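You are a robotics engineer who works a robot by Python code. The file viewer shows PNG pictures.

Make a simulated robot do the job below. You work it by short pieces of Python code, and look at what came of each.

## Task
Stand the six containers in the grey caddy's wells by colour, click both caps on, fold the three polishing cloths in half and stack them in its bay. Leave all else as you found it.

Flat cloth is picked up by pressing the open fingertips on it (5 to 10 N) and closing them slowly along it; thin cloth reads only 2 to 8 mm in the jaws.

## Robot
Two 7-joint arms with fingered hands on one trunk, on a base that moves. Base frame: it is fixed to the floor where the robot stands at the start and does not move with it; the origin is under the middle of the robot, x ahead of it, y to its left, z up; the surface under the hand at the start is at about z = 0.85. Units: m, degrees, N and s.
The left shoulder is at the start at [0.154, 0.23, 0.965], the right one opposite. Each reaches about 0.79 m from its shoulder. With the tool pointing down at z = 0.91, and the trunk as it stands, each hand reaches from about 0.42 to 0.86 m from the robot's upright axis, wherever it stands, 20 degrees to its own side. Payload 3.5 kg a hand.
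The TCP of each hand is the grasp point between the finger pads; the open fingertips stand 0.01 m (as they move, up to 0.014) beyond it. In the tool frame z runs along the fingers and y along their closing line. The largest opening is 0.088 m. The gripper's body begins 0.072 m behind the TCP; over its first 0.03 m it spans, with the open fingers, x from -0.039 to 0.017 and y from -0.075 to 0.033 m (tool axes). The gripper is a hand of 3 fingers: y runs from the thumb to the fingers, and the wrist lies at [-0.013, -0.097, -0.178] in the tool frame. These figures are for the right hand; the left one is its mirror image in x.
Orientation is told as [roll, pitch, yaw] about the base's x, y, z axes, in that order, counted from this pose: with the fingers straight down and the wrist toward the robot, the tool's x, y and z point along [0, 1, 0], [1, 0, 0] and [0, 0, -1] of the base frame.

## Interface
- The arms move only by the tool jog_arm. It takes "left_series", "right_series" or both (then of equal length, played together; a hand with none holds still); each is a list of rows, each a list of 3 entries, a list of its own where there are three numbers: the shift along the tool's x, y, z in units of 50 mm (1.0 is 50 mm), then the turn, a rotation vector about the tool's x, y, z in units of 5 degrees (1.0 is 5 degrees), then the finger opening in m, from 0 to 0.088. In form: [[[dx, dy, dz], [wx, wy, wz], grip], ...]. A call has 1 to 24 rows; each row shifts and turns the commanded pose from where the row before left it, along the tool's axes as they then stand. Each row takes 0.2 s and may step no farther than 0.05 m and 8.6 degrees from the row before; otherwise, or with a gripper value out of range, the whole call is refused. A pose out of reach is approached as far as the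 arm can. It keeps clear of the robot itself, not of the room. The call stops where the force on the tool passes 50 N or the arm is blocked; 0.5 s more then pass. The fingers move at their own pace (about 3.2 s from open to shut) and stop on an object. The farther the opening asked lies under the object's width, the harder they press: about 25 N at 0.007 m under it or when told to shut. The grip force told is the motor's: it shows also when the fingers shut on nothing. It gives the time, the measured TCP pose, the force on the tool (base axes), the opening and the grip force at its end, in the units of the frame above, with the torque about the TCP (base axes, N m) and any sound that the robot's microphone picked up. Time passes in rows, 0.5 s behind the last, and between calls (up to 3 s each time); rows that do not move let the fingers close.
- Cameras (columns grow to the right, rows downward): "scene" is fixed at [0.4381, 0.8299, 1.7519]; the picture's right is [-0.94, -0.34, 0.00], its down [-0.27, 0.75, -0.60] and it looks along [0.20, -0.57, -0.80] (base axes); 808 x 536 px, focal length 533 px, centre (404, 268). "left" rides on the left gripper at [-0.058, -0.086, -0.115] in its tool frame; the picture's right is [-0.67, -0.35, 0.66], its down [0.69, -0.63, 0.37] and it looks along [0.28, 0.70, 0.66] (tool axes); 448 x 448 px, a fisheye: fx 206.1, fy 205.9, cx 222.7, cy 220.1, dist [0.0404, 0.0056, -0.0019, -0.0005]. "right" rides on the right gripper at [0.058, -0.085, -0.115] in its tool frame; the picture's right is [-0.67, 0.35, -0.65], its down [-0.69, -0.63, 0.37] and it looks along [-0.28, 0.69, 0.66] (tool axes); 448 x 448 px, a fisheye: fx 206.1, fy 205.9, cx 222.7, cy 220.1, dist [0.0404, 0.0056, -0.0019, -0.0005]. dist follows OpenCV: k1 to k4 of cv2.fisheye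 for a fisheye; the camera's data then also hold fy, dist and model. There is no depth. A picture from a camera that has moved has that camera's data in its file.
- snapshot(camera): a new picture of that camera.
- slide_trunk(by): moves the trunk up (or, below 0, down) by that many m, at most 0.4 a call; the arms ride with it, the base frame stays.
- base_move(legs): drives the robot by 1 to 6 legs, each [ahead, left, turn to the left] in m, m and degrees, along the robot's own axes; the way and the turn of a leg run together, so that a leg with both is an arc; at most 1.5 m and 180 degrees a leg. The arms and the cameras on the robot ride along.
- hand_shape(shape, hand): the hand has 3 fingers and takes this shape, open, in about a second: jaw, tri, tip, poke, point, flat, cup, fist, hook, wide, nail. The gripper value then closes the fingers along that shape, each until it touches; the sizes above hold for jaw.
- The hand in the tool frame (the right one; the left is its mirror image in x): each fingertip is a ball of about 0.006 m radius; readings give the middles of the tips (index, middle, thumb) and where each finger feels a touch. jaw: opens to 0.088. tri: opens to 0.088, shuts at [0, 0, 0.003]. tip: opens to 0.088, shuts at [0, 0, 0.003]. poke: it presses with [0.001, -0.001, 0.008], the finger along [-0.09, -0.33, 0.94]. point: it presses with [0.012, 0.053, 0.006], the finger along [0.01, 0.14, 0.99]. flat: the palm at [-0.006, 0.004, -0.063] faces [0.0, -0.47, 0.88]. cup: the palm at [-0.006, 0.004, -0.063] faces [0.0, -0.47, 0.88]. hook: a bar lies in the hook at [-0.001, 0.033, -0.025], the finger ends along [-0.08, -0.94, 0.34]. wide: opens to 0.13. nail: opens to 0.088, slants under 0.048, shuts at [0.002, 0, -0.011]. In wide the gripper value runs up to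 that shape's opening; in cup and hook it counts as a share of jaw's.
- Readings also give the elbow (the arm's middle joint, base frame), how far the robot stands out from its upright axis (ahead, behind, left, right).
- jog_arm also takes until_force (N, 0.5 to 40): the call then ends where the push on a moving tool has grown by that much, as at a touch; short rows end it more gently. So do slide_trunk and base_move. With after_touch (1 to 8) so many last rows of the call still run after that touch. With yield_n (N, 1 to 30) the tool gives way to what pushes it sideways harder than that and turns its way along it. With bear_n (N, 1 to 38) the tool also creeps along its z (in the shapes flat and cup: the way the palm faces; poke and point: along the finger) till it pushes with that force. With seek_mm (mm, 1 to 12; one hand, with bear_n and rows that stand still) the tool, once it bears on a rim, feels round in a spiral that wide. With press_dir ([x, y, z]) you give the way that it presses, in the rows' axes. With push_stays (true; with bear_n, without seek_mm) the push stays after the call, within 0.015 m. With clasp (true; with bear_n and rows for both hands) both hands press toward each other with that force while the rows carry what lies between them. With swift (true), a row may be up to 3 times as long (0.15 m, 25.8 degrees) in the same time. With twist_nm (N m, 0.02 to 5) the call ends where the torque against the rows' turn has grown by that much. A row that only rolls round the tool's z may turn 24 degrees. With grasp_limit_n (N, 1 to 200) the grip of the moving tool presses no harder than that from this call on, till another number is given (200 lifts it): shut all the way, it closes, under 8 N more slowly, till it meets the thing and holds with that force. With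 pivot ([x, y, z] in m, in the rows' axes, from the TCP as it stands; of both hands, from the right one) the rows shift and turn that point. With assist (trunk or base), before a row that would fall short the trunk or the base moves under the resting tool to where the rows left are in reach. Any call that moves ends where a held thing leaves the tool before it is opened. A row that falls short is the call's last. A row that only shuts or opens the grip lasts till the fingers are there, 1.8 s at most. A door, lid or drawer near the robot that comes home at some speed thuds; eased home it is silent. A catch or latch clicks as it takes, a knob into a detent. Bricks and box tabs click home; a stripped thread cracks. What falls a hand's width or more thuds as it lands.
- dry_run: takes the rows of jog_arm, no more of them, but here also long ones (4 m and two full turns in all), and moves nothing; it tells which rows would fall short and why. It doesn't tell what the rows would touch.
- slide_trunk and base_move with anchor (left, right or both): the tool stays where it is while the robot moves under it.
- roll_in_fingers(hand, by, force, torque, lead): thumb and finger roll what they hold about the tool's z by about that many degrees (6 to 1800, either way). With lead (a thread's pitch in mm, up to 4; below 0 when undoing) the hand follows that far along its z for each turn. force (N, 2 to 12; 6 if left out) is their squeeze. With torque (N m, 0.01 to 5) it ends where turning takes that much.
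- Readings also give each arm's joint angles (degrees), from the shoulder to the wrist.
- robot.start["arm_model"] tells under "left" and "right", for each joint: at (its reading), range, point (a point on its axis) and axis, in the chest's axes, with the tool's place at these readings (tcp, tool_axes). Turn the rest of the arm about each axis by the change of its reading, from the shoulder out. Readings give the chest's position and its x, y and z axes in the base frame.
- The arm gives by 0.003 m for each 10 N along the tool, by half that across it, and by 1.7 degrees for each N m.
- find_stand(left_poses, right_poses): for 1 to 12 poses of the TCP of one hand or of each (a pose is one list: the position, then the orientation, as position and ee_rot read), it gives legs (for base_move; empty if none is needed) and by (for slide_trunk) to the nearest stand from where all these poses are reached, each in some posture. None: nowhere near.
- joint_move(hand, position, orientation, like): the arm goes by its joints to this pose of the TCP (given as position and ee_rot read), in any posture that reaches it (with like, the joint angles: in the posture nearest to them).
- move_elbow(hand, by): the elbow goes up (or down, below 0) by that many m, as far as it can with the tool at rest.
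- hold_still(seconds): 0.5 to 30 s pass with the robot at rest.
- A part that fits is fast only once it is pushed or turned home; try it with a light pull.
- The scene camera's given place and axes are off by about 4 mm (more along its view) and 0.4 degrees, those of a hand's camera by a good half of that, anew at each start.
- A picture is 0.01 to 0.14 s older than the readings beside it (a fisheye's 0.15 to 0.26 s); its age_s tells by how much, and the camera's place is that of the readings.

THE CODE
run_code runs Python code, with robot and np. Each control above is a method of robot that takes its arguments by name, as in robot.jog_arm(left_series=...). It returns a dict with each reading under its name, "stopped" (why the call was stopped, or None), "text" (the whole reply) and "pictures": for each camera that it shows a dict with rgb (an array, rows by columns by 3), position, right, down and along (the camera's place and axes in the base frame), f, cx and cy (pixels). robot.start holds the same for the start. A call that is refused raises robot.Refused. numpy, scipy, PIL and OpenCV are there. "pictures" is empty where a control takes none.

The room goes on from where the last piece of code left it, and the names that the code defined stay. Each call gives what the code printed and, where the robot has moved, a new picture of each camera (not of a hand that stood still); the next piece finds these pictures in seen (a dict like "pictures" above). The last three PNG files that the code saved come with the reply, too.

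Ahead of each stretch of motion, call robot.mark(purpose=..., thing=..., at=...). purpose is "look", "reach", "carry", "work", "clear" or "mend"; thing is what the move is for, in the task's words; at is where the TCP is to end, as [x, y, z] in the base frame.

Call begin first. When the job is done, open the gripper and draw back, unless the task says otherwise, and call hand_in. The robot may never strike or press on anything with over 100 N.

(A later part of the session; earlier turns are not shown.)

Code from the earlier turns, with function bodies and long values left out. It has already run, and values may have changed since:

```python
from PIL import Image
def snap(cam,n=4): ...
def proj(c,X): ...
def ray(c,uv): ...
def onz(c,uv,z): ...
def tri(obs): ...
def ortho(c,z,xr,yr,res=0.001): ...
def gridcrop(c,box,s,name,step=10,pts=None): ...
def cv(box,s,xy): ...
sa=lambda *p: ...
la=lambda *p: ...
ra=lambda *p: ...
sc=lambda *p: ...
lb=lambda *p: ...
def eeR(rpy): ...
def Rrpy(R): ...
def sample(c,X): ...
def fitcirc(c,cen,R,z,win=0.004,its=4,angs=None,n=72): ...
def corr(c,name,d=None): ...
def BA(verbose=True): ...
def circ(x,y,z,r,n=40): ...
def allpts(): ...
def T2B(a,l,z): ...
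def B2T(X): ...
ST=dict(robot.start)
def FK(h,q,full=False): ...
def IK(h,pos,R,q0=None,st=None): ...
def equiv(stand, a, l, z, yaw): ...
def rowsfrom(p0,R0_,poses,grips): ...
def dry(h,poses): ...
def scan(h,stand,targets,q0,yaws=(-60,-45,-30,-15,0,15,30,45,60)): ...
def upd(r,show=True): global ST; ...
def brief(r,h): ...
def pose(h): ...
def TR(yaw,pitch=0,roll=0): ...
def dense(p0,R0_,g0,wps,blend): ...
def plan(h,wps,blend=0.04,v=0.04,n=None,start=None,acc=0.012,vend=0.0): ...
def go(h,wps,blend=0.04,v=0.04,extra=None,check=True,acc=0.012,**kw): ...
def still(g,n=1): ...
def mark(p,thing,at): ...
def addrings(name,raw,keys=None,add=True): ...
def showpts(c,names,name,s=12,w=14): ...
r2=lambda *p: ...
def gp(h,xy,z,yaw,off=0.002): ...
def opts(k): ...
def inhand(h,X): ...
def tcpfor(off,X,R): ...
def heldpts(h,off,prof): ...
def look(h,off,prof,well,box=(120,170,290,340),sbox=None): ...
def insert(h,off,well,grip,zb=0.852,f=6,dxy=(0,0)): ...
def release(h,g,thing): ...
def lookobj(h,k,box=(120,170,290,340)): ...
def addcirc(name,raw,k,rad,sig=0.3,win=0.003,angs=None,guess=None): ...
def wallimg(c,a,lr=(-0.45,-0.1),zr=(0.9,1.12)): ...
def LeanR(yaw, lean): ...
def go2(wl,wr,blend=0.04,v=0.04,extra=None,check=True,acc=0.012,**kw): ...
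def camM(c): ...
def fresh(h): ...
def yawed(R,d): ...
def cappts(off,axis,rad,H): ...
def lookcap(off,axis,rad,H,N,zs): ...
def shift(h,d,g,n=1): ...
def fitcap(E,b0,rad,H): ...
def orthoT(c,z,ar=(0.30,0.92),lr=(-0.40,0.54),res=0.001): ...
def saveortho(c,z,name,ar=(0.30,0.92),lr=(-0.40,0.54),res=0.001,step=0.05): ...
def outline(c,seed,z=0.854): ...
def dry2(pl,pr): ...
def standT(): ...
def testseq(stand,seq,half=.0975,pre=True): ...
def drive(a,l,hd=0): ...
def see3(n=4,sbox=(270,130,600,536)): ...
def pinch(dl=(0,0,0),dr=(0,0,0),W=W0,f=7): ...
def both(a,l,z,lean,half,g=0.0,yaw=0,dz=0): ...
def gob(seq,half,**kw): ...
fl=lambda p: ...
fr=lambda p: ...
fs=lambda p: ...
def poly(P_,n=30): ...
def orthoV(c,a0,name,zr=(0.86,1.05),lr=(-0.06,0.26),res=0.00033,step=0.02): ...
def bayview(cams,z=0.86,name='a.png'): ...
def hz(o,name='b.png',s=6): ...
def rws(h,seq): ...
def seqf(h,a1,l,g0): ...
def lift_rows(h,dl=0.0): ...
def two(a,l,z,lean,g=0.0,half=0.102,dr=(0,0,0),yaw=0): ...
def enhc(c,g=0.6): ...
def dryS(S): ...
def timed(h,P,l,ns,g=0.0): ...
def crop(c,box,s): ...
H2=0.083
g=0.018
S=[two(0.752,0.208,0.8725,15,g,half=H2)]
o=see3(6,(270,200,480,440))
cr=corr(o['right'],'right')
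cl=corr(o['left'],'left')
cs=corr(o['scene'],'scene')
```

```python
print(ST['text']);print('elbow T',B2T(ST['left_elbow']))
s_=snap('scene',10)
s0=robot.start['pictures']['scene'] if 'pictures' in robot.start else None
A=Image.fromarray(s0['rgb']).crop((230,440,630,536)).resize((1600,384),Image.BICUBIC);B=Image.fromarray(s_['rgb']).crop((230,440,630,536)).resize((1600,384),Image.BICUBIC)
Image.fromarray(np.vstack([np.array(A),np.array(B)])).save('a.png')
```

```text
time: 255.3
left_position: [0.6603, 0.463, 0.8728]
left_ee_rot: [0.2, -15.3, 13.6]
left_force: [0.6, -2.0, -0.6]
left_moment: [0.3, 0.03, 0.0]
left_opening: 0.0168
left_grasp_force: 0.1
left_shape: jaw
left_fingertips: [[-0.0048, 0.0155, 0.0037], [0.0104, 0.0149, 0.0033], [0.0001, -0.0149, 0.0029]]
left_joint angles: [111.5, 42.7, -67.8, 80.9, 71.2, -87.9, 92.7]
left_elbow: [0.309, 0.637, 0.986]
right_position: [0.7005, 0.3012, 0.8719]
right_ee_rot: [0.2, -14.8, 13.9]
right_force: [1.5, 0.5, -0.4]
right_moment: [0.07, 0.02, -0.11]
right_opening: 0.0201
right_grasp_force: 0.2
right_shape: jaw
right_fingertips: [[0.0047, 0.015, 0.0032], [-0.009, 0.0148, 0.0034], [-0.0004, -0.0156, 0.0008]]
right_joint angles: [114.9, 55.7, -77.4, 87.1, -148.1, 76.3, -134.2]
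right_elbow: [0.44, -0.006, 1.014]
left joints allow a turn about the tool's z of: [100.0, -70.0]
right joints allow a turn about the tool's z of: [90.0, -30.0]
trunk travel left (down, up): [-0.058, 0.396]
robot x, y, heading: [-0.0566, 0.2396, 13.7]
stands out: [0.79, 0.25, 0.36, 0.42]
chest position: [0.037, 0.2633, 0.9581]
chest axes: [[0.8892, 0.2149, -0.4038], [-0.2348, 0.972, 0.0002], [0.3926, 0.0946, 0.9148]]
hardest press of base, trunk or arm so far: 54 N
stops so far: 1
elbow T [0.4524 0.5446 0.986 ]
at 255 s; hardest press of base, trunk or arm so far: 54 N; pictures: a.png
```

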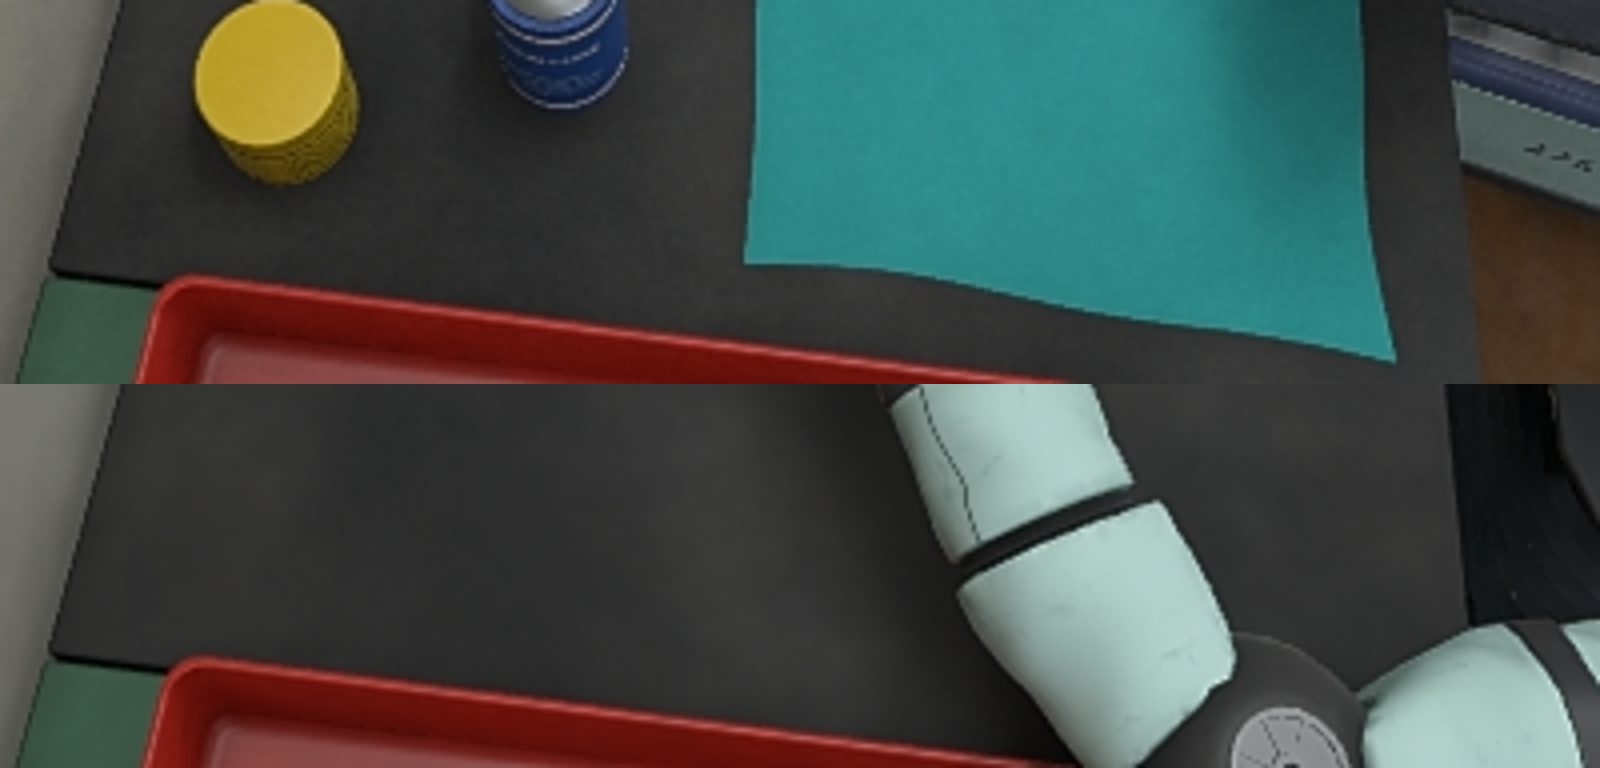

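```python
s_=snap('scene',8);cs=corr(s_,'scene')
gridcrop(s_,(330,0,640,250),4,'a.png',step=20)
O=B2T(cs['position'])
for uv in((387,20),(387,130)):
    d=B2T(ray(cs,np.array(uv,float)))
    for aw in(0.87,0.89):
        t=(aw-O[0])/d[0];print(uv,aw,O+t*d)
for lw in(-0.5,-0.7,-0.9):
  for uv in((524,5),(501,145)):
    d=B2T(ray(cs,np.array(uv,float)));t=(lw-O[1])/d[1];print(uv,O+t*d)
saveortho(cs,0.854,'b.png',ar=(0.33,0.66),lr=(-0.38,-0.06),res=0.0004,step=0.02)
```

```text
(387, 20) 0.87 [ 0.87   -1.1193  0.7718]
(387, 20) 0.89 [ 0.89   -1.2665  0.6927]
(387, 130) 0.87 [ 0.87   -1.0364  0.357 ]
(387, 130) 0.89 [ 0.89   -1.1769  0.2443]
(524, 5) [ 0.479  -0.5     1.1561]
(501, 145) [ 0.4723 -0.5     0.7623]
(524, 5) [ 0.4549 -0.7     1.0571]
(501, 145) [ 0.4471 -0.7     0.5975]
(524, 5) [ 0.4308 -0.9     0.9581]
(501, 145) [ 0.4219 -0.9     0.4327]
at 255 s; hardest press of base, trunk or arm so far: 54 N; pictures: a.png, b.png
```

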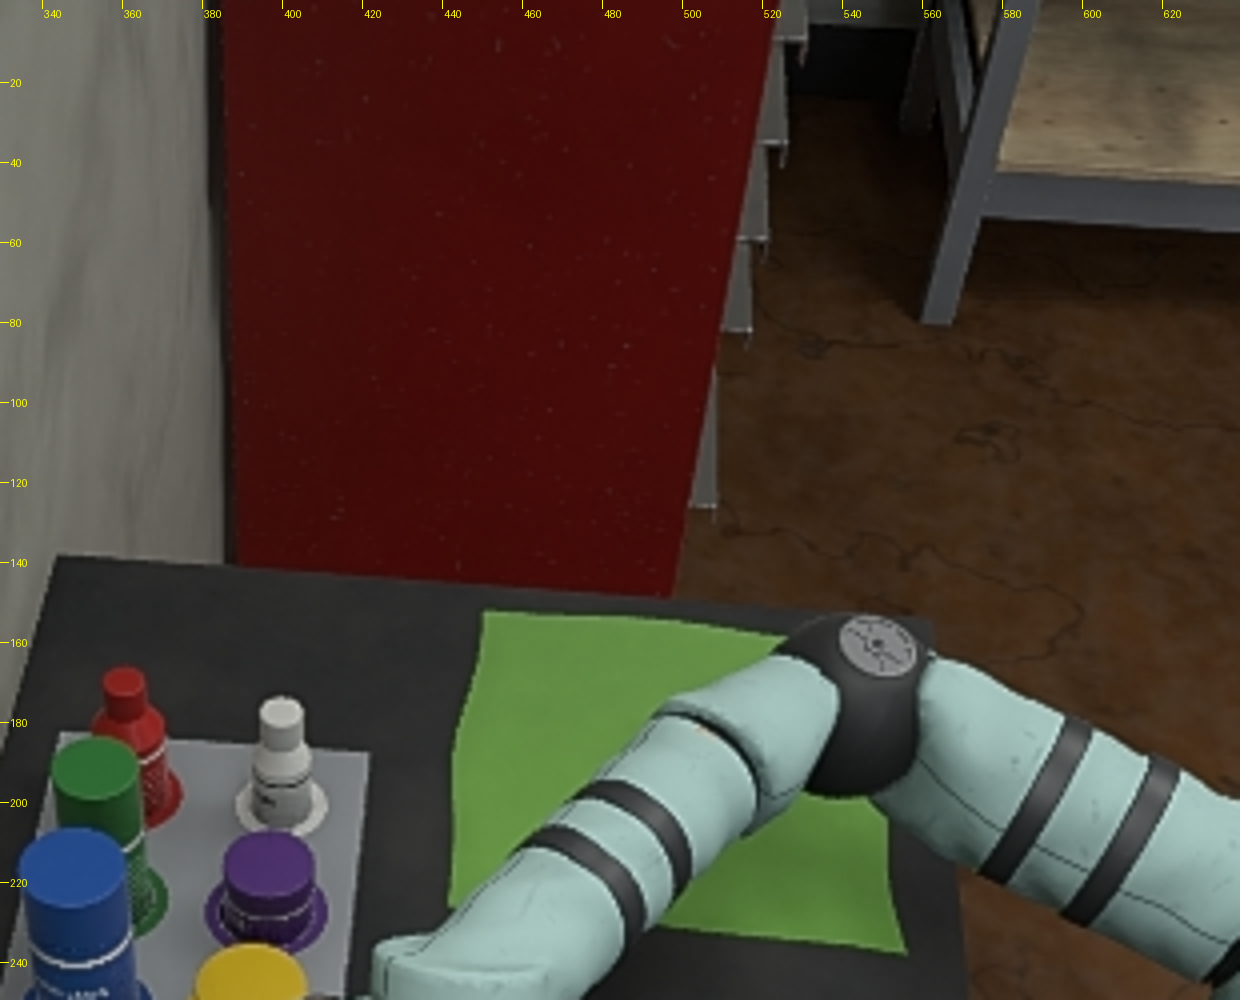

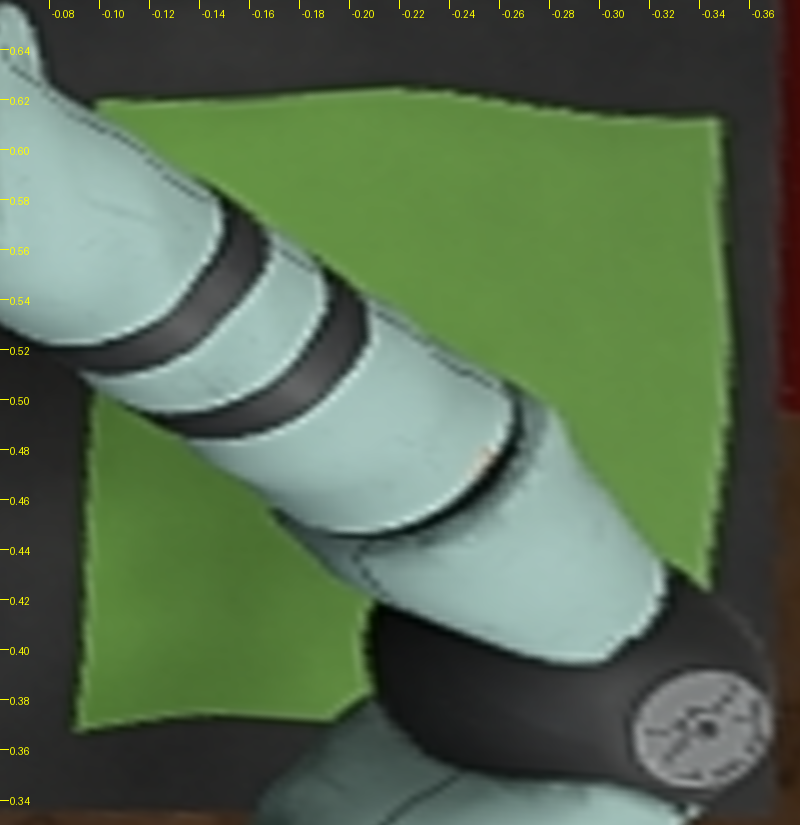

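```python
green=[(0.50,-0.224,0.96,-2,0),(0.492,-0.224,0.88,-2,0),(0.492,-0.224,0.858,-2,-1),(0.50,-0.22,1.03,-1,4),(0.56,-0.17,1.04,0,8)]
mark('clear','teal polishing cloth',T2B(0.53,0.25,0.96))
G0=0.076
S=[two(0.750,0.208,0.94,8,g,half=H2),two(0.67,0.19,0.975,4,G0,half=0.095),two(0.52,0.146,0.955,0,G0,half=0.105,dr=(-0.008,0,0),yaw=-2)]
r=go2([s[0] for s in S],[s[1] for s in S],blend=0.035,v=0.03,acc=0.008)
assert r['stopped'] is None
print('elbows',B2T(r['left_elbow']),B2T(r['right_elbow']))
for st in((0.0,-0.12),(0.0,-0.09),(-0.015,-0.10)): testseq(st,green,half=0.105,pre=False)
s_=snap('scene',8);cs=corr(s_,'scene');bayview([cs],0.862,'a.png')
```

```text
t 258.7 stop None left T [0.5207 0.2491 0.956 ] rot [-0.4  0.1 -1.5] F [0.1, -1.1, -0.7] open 0.0775 gf 0.0 q [134.9, 50.0, -71.5, 112.0, 120.6, -115.8, 128.9]
   > left joints allow a turn about the tool's z of: [120.0, -60.0]
   > right joints allow a turn about the tool's z of: [320.0, -30.0]
   > hardest press of base, trunk or arm so far: 54 N
   > stops so far: 1
t 258.7 stop None right T [0.5117 0.0418 0.9545] rot [-0.2 -0.3 -2.1] F [2.2, 0.1, -0.2] open 0.0742 gf 0.1 q [130.9, 89.2, -72.6, 129.2, -125.3, 104.3, -140.3]
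   > left joints allow a turn about the tool's z of: [120.0, -60.0]
   > right joints allow a turn about the tool's z of: [320.0, -30.0]
   > hardest press of base, trunk or arm so far: 54 N
   > stops so far: 1
   rows 15 err [ 0.0011 -0.0017  0.001 ] [-0.0005  0.0007 -0.0005]
elbows [0.416  0.5515 1.104 ] [ 0.2957 -0.2253  1.083 ]
(0.0, -0.12) ['every row is in reach']
(0.0, -0.09) ['every row is in reach']
(-0.015, -0.1) ['every row is in reach']
at 259 s; hardest press of base, trunk or arm so far: 54 N; pictures: scene, right, left, a.png
```

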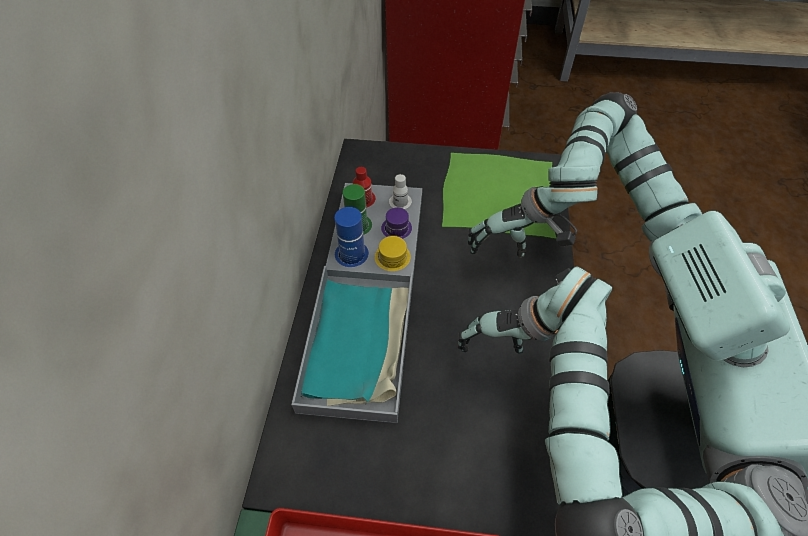

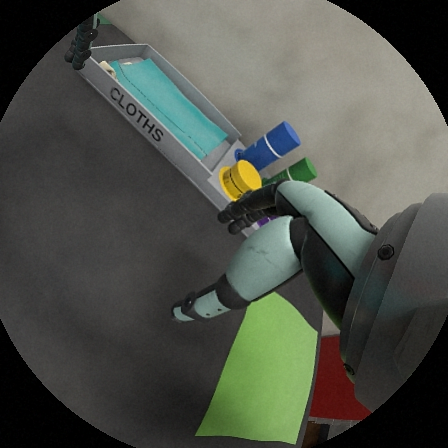

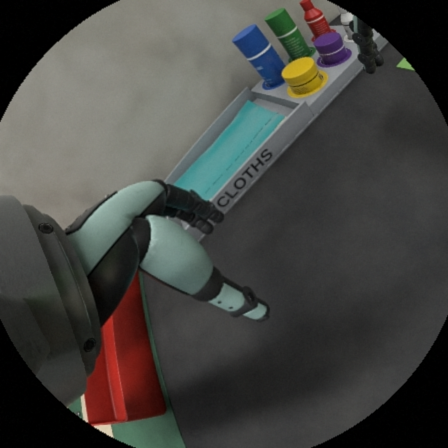

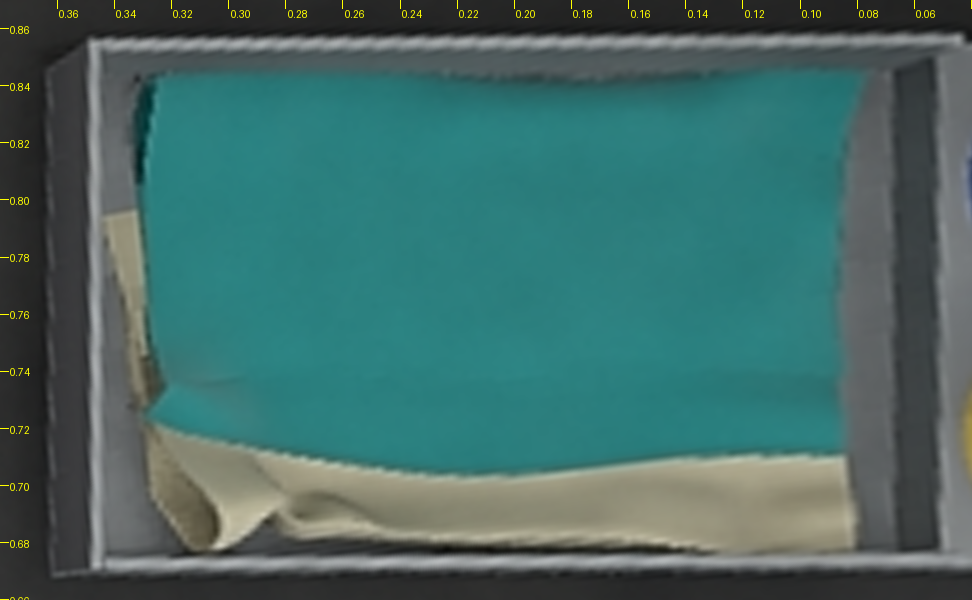

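```python
mark('reach','green polishing cloth',T2B(0.496,-0.119,0.88))
r=drive(0.0,-0.12)
assert r['stopped'] is None
r=go2([(T2B(0.498,-0.119,0.91),LeanR(-2,-0.5),G0),(T2B(0.4965,-0.119,0.878),LeanR(-2,-0.5),G0)],[(T2B(0.490,-0.328,0.91),LeanR(-2,-0.5),G0),(T2B(0.4885,-0.328,0.878),LeanR(-2,-0.5),G0)],blend=0.015,v=0.022,acc=0.008)
print(r['left_fingertips'],r['right_fingertips']);print('elbows',B2T(r['left_elbow']),B2T(r['right_elbow']))
o={k:snap(k,6) for k in('left','right','scene')}
cr=corr(o['right'],'right');cl=corr(o['left'],'left');cs=corr(o['scene'],'scene')
GA=dict(ar=(0.34,0.66),lr=(-0.39,-0.05),res=0.0004,step=0.02)
saveortho(cl,0.853,'a.png',**GA);saveortho(cr,0.853,'b.png',**GA);saveortho(cs,0.853,'c.png',**GA)
```

```text
stand [-0.0003 -0.1198] -0.24043548942005266 None
t 261.5 stop None left T [ 0.5175 -0.1182  0.9559] rot [-0.3  0.1 -1.5] F [-1.3, -0.1, -0.3] open 0.0775 gf 0.1 q [134.9, 49.9, -71.5, 111.9, 120.7, -115.8, 128.9]
   > hardest press of base, trunk or arm so far: 54 N
   > stops so far: 1
t 261.5 stop None right T [ 0.5088 -0.326   0.9535] rot [-0.1 -0.2 -2.1] F [0.5, 1.2, -1.2] open 0.0742 gf 0.0 q [130.8, 89.3, -72.6, 129.2, -125.3, 104.2, -140.3]
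   > hardest press of base, trunk or arm so far: 54 N
   > stops so far: 1
t 263.4 stop None left T [ 0.4964 -0.1183  0.8782] rot [ 0.1  0.7 -2. ] F [-0.3, -2.3, 0.0] open 0.0775 gf 0.1 q [129.1, 48.4, -76.5, 121.8, 111.3, -111.8, 136.8]
   > left joints allow a turn about the tool's z of: [140.0, -60.0]
   > right joints allow a turn about the tool's z of: [340.0, -40.0]
   > hardest press of base, trunk or arm so far: 54 N
   > stops so far: 1
t 263.4 stop None right T [ 0.4885 -0.3269  0.8783] rot [-0.2  0.2 -2.1] F [-0.1, -0.4, 0.7] open 0.0742 gf 0.0 q [121.0, 91.9, -74.5, 140.4, -132.0, 96.9, -128.4]
   > left joints allow a turn about the tool's z of: [140.0, -60.0]
   > right joints allow a turn about the tool's z of: [340.0, -40.0]
   > hardest press of base, trunk or arm so far: 54 N
   > stops so far: 1
   rows 7 err [-0.0003  0.0007  0.0002] [-0.0003  0.001   0.0003]
[[-0.0054, 0.0437, 0.0028], [0.0099, 0.0436, 0.004], [-0.0001, -0.045, 0.0026]] [[0.0048, 0.0439, 0.0031], [-0.0084, 0.0446, 0.0029], [-0.0006, -0.0452, 0.0017]]
elbows [0.4265 0.1843 1.075 ] [ 0.2878 -0.6044  1.059 ]
at 263 s; hardest press of base, trunk or arm so far: 54 N; pictures: scene, right, left, a.png, b.png, c.png
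```

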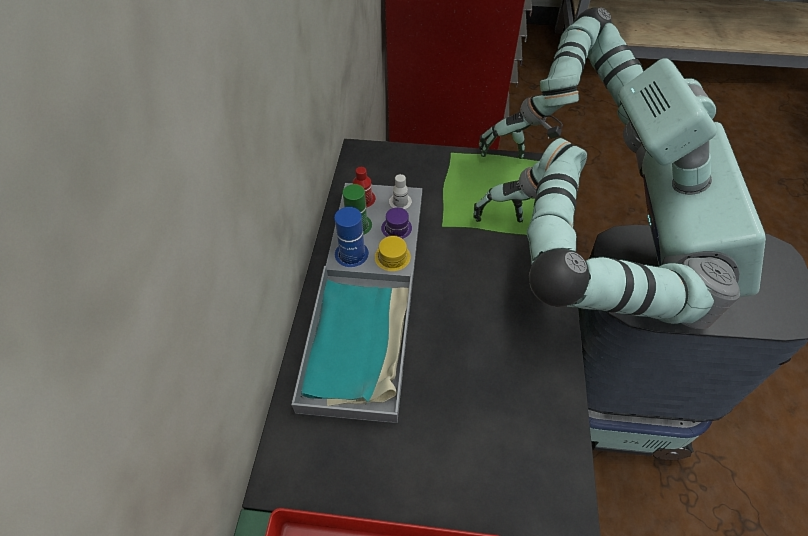

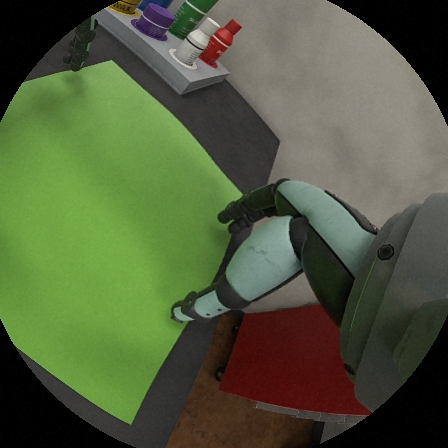

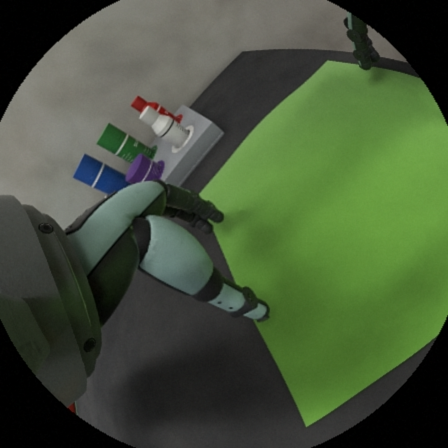

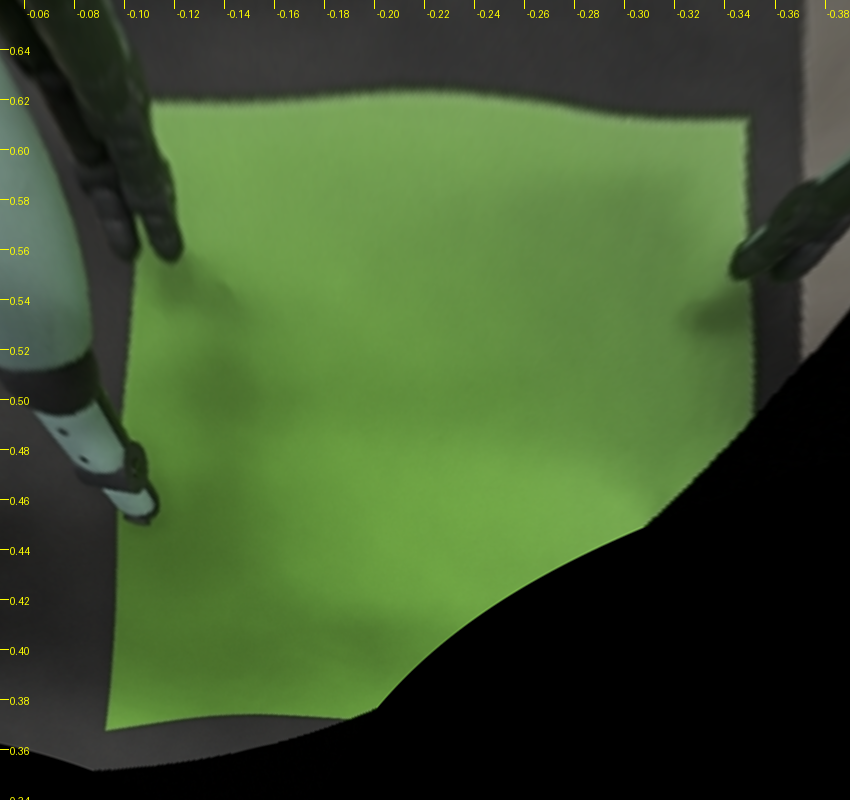

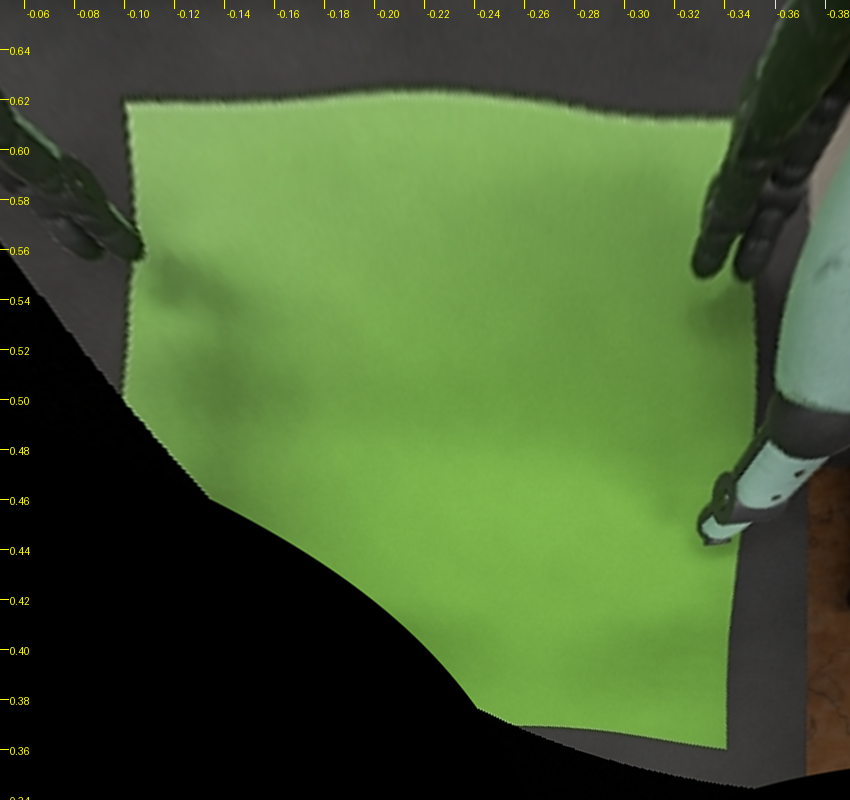

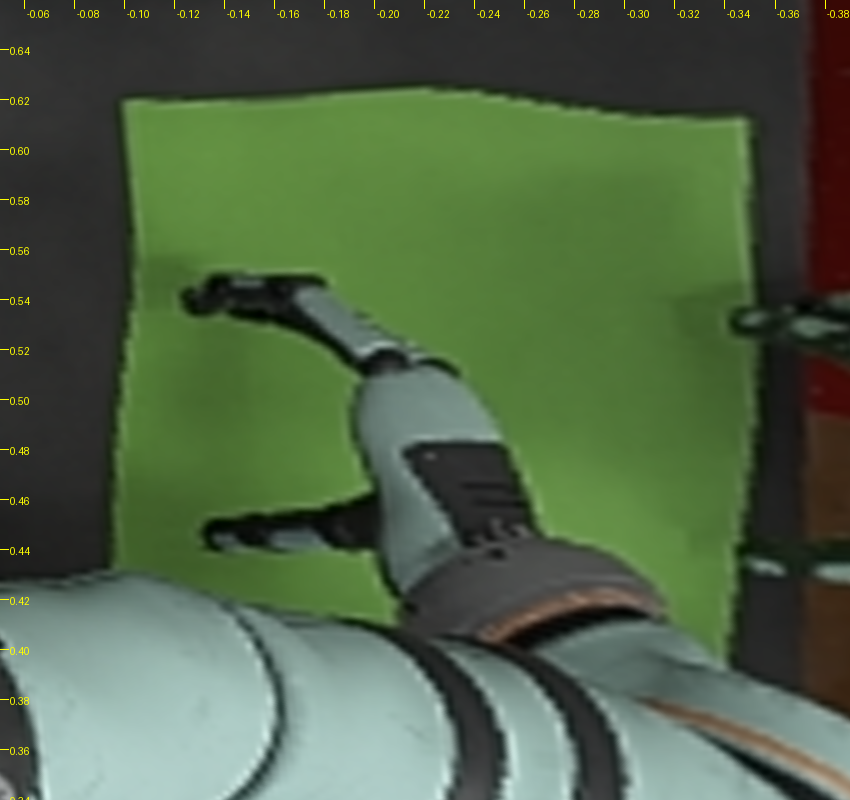

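```python
mark('work','green polishing cloth',T2B(0.496,-0.122,0.861))
r=go2([(T2B(0.496,-0.122,0.865),LeanR(-2,-0.3),G0)],[(T2B(0.4875,-0.328,0.865),LeanR(-2,0.0),G0)],v=0.012,acc=0.008)
assert r['stopped'] is None
rows=still(G0,5)+still(0.016,2)
r=upd(robot.jog_arm(left_series=rows,right_series=rows,bear_n=8,grasp_limit_n=25),False);brief(r,'left');brief(r,'right');print(r['left_fingertips'],r['right_fingertips'])
o={k:snap(k,6) for k in('left','right','scene')}
cr=corr(o['right'],'right');cl=corr(o['left'],'left');cs=corr(o['scene'],'scene')
saveortho(cl,0.853,'a.png',**GA);saveortho(cr,0.853,'b.png',**GA);hz(o,'c.png')
```

```text
t 264.6 stop None left T [ 0.4963 -0.1223  0.8647] rot [-0.3  0.2 -2. ] F [-0.2, -2.3, -1.2] open 0.0775 gf 0.1 q [126.8, 47.1, -76.5, 122.5, 108.7, -112.4, 138.8]
   > left joints allow a turn about the tool's z of: [140.0, -60.0]
   > right joints allow a turn about the tool's z of: [340.0, -40.0]
   > hardest press of base, trunk or arm so far: 54 N
   > stops so far: 1
t 264.6 stop None right T [ 0.4873 -0.3285  0.865 ] rot [ 0.3  0.4 -1.6] F [1.0, -0.2, -0.3] open 0.0742 gf 0.1 q [118.7, 92.7, -75.0, 141.5, -133.1, 94.3, -126.8]
   > left joints allow a turn about the tool's z of: [140.0, -60.0]
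   > right joints allow a turn about the tool's z of: [340.0, -40.0]
   > hardest press of base, trunk or arm so far: 54 N
   > stops so far: 1
   rows 3 err [ 0.0003 -0.0002 -0.0003] [-0.0001 -0.0005  0.    ]
t 267.7 stop None left T [ 0.4969 -0.1218  0.8595] rot [-0.4 -0.1 -1.9] F [2.9, -0.6, 4.5] open 0.0191 gf 21.5 q [126.1, 46.9, -76.9, 122.7, 107.4, -112.1, 139.1]
   > left joints allow a turn about the tool's z of: [140.0, -60.0]
   > right joints allow a turn about the tool's z of: [340.0, -40.0]
   > hardest press of base, trunk or arm so far: 54 N
   > stops so far: 1
t 267.7 stop None right T [ 0.4875 -0.3269  0.8586] rot [ 0.3 -0.1 -1.7] F [2.9, -2.1, 5.9] open 0.0129 gf 12.3 q [117.5, 92.3, -75.4, 142.1, -134.9, 93.7, -125.4]
   > left joints allow a turn about the tool's z of: [140.0, -60.0]
   > right joints allow a turn about the tool's z of: [340.0, -40.0]
   > hardest press of base, trunk or arm so far: 54 N
   > stops so far: 1
[[-0.0032, 0.0091, 0.0012], [0.0089, 0.0191, 0.0011], [-0.0001, -0.0012, -0.0016]] [[0.0077, 0.004, 0.0016], [-0.0087, 0.013, -0.0001], [-0.0019, -0.0023, -0.0032]]
at 268 s; hardest press of base, trunk or arm so far: 54 N; pictures: scene, right, left, a.png, b.png, c.png
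```

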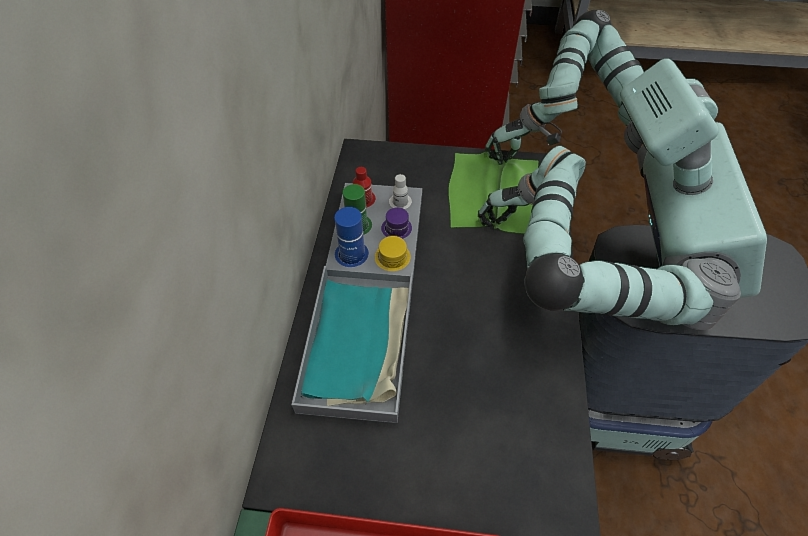

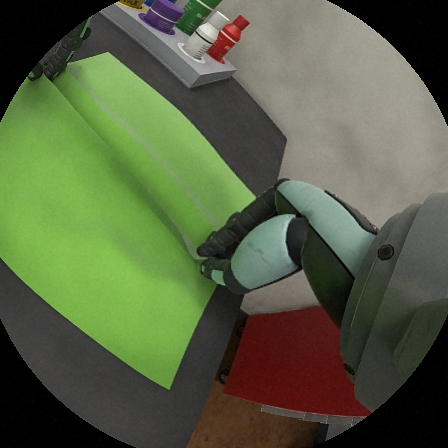

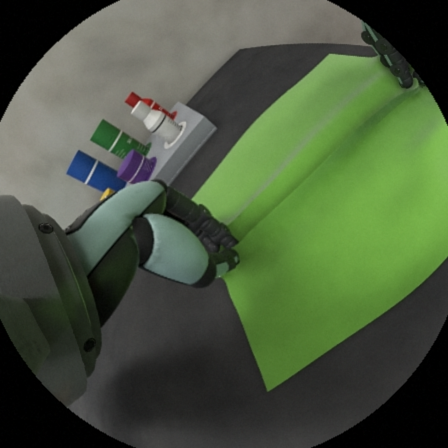

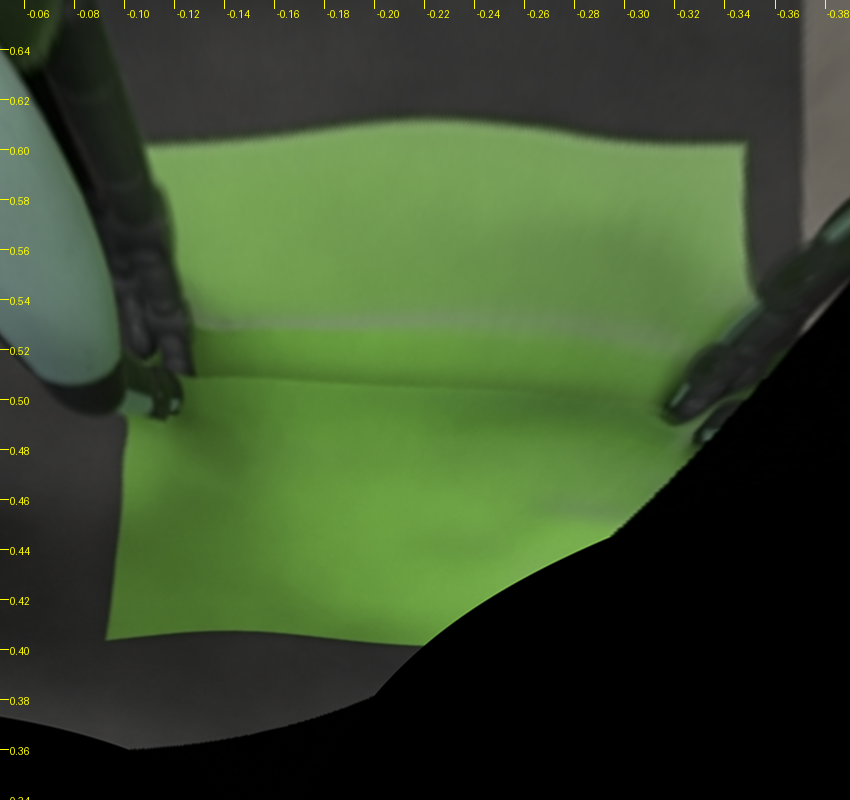

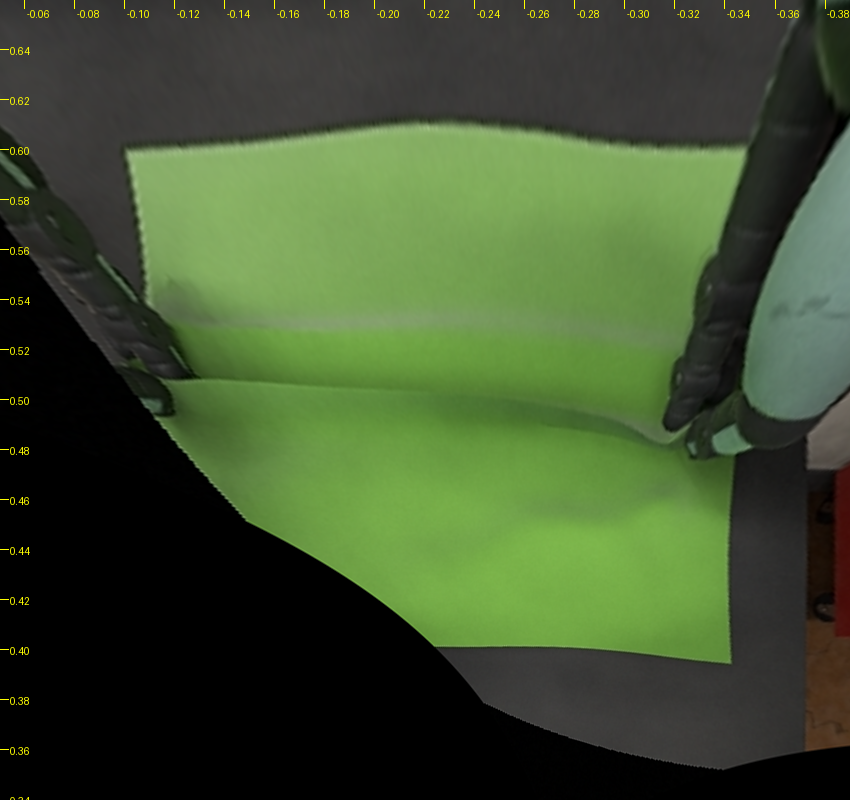

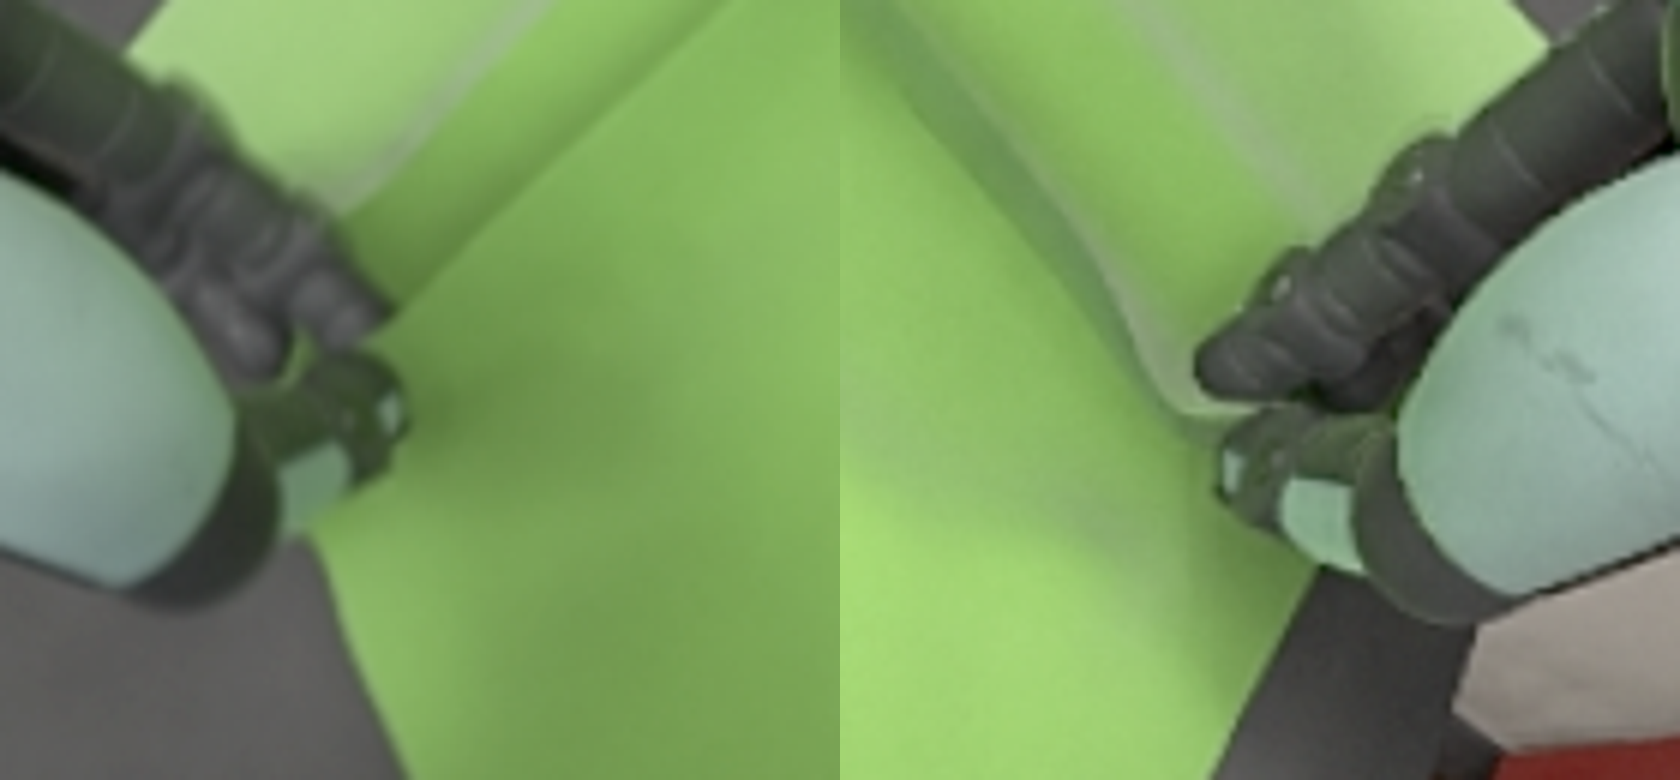

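```python
print(B2T(ST['left_position']),B2T(ST['right_position']),ST['time'])
mark('work','green polishing cloth',T2B(0.497,-0.122,0.89))
def relief(h): return still(0.0,1)+shift(h,[0,0,0.003],0.0,1)+still(0.0,3)
r=upd(robot.jog_arm(left_series=relief('left'),right_series=relief('right'),grasp_limit_n=12),False);brief(r,'left');brief(r,'right');print(r['left_fingertips'],r['right_fingertips'])
o={k:snap(k,6) for k in('left','right')};hz(o,'a.png')
```

```text
[ 0.4969 -0.1218  0.8595] [ 0.4875 -0.3269  0.8586] 267.7
t 270.2 stop None left T [ 0.4966 -0.1214  0.8614] rot [-0.4  0.  -1.9] F [0.1, 0.7, 3.7] open 0.0083 gf 12.1 q [126.5, 47.1, -76.8, 122.7, 107.9, -112.1, 139.0]
   > left joints allow a turn about the tool's z of: [140.0, -60.0]
   > right joints allow a turn about the tool's z of: [340.0, -40.0]
   > hardest press of base, trunk or arm so far: 54 N
   > stops so far: 1
t 270.2 stop None right T [ 0.4872 -0.3275  0.8601] rot [ 0.2  0.2 -1.7] F [2.4, 1.5, 0.5] open 0.0007 gf 12.2 q [117.8, 92.4, -75.2, 141.9, -134.3, 94.1, -125.9]
   > left joints allow a turn about the tool's z of: [140.0, -60.0]
   > right joints allow a turn about the tool's z of: [340.0, -40.0]
   > hardest press of base, trunk or arm so far: 54 N
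   > stops so far: 1
[[-0.0037, 0.0076, 0.0038], [0.0094, 0.0154, 0.0021], [0.0006, -0.002, 0.0014]] [[0.0093, 0.0009, 0.003], [-0.0097, 0.0102, 0.0027], [-0.0021, -0.0043, 0.0012]]
at 270 s; hardest press of base, trunk or arm so far: 54 N; pictures: scene, right, left, a.png
```

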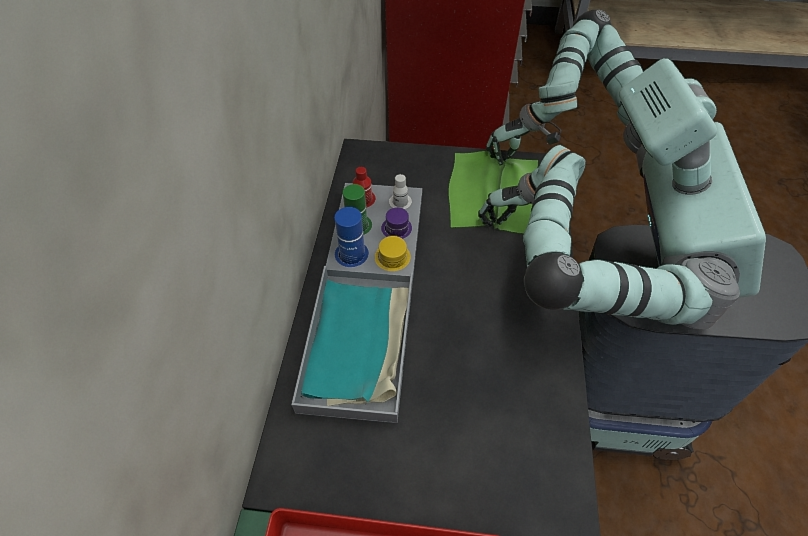

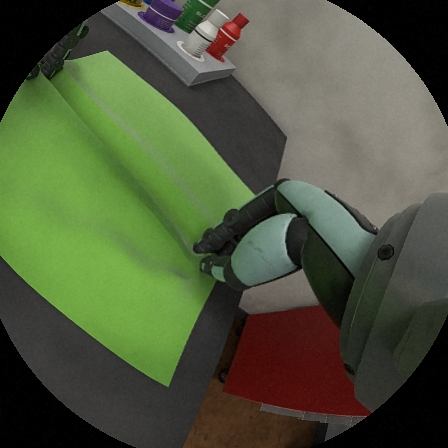

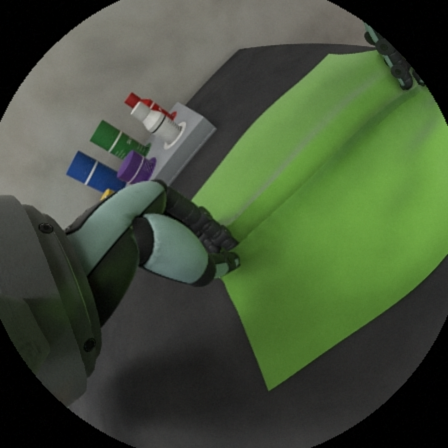

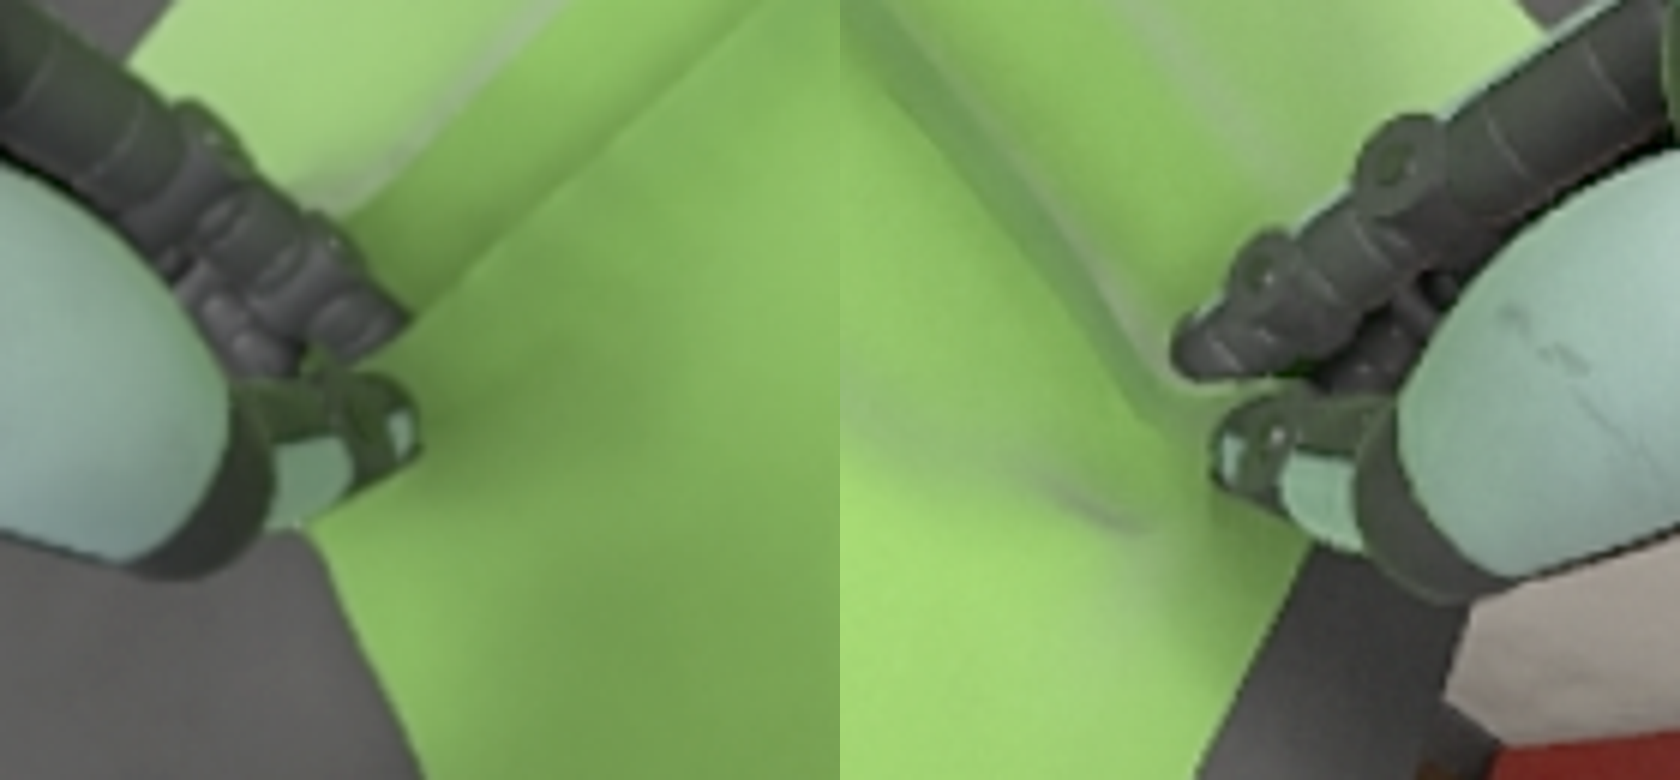

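```python
mark('mend','green polishing cloth',T2B(0.488,-0.329,0.861))
Rr=LeanR(-2,0.6)
seq=[(T2B(0.4872,-0.3275,0.866),Rr,0.012)]+[(T2B(0.4875,-0.3285,0.868),Rr,0.046)]*7+[(T2B(0.488,-0.329,0.865),Rr,0.046)]
r=upd(robot.jog_arm(right_series=rws('right',seq)),False);brief(r,'right');print(r['right_fingertips'])
o={k:snap(k,6) for k in('left','right')};hz(o,'a.png')
cr=corr(o['right'],'right');saveortho(cr,0.853,'b.png',**GA)
```

```text
t 272.3 stop None right T [ 0.488  -0.3296  0.8639] rot [ 0.1 -0.6 -2.1] F [-1.3, -0.9, -1.2] open 0.0455 gf 0.0 q [118.2, 92.7, -74.9, 142.1, -134.7, 94.7, -126.0]
   > right joints allow a turn about the tool's z of: [340.0, -40.0]
   > hardest press of base, trunk or arm so far: 54 N
   > stops so far: 1
[[0.0062, 0.0294, 0.0022], [-0.0084, 0.0292, 0.0035], [-0.0001, -0.0302, 0.0019]]
at 272 s; hardest press of base, trunk or arm so far: 54 N; pictures: scene, right, a.png, b.png
```

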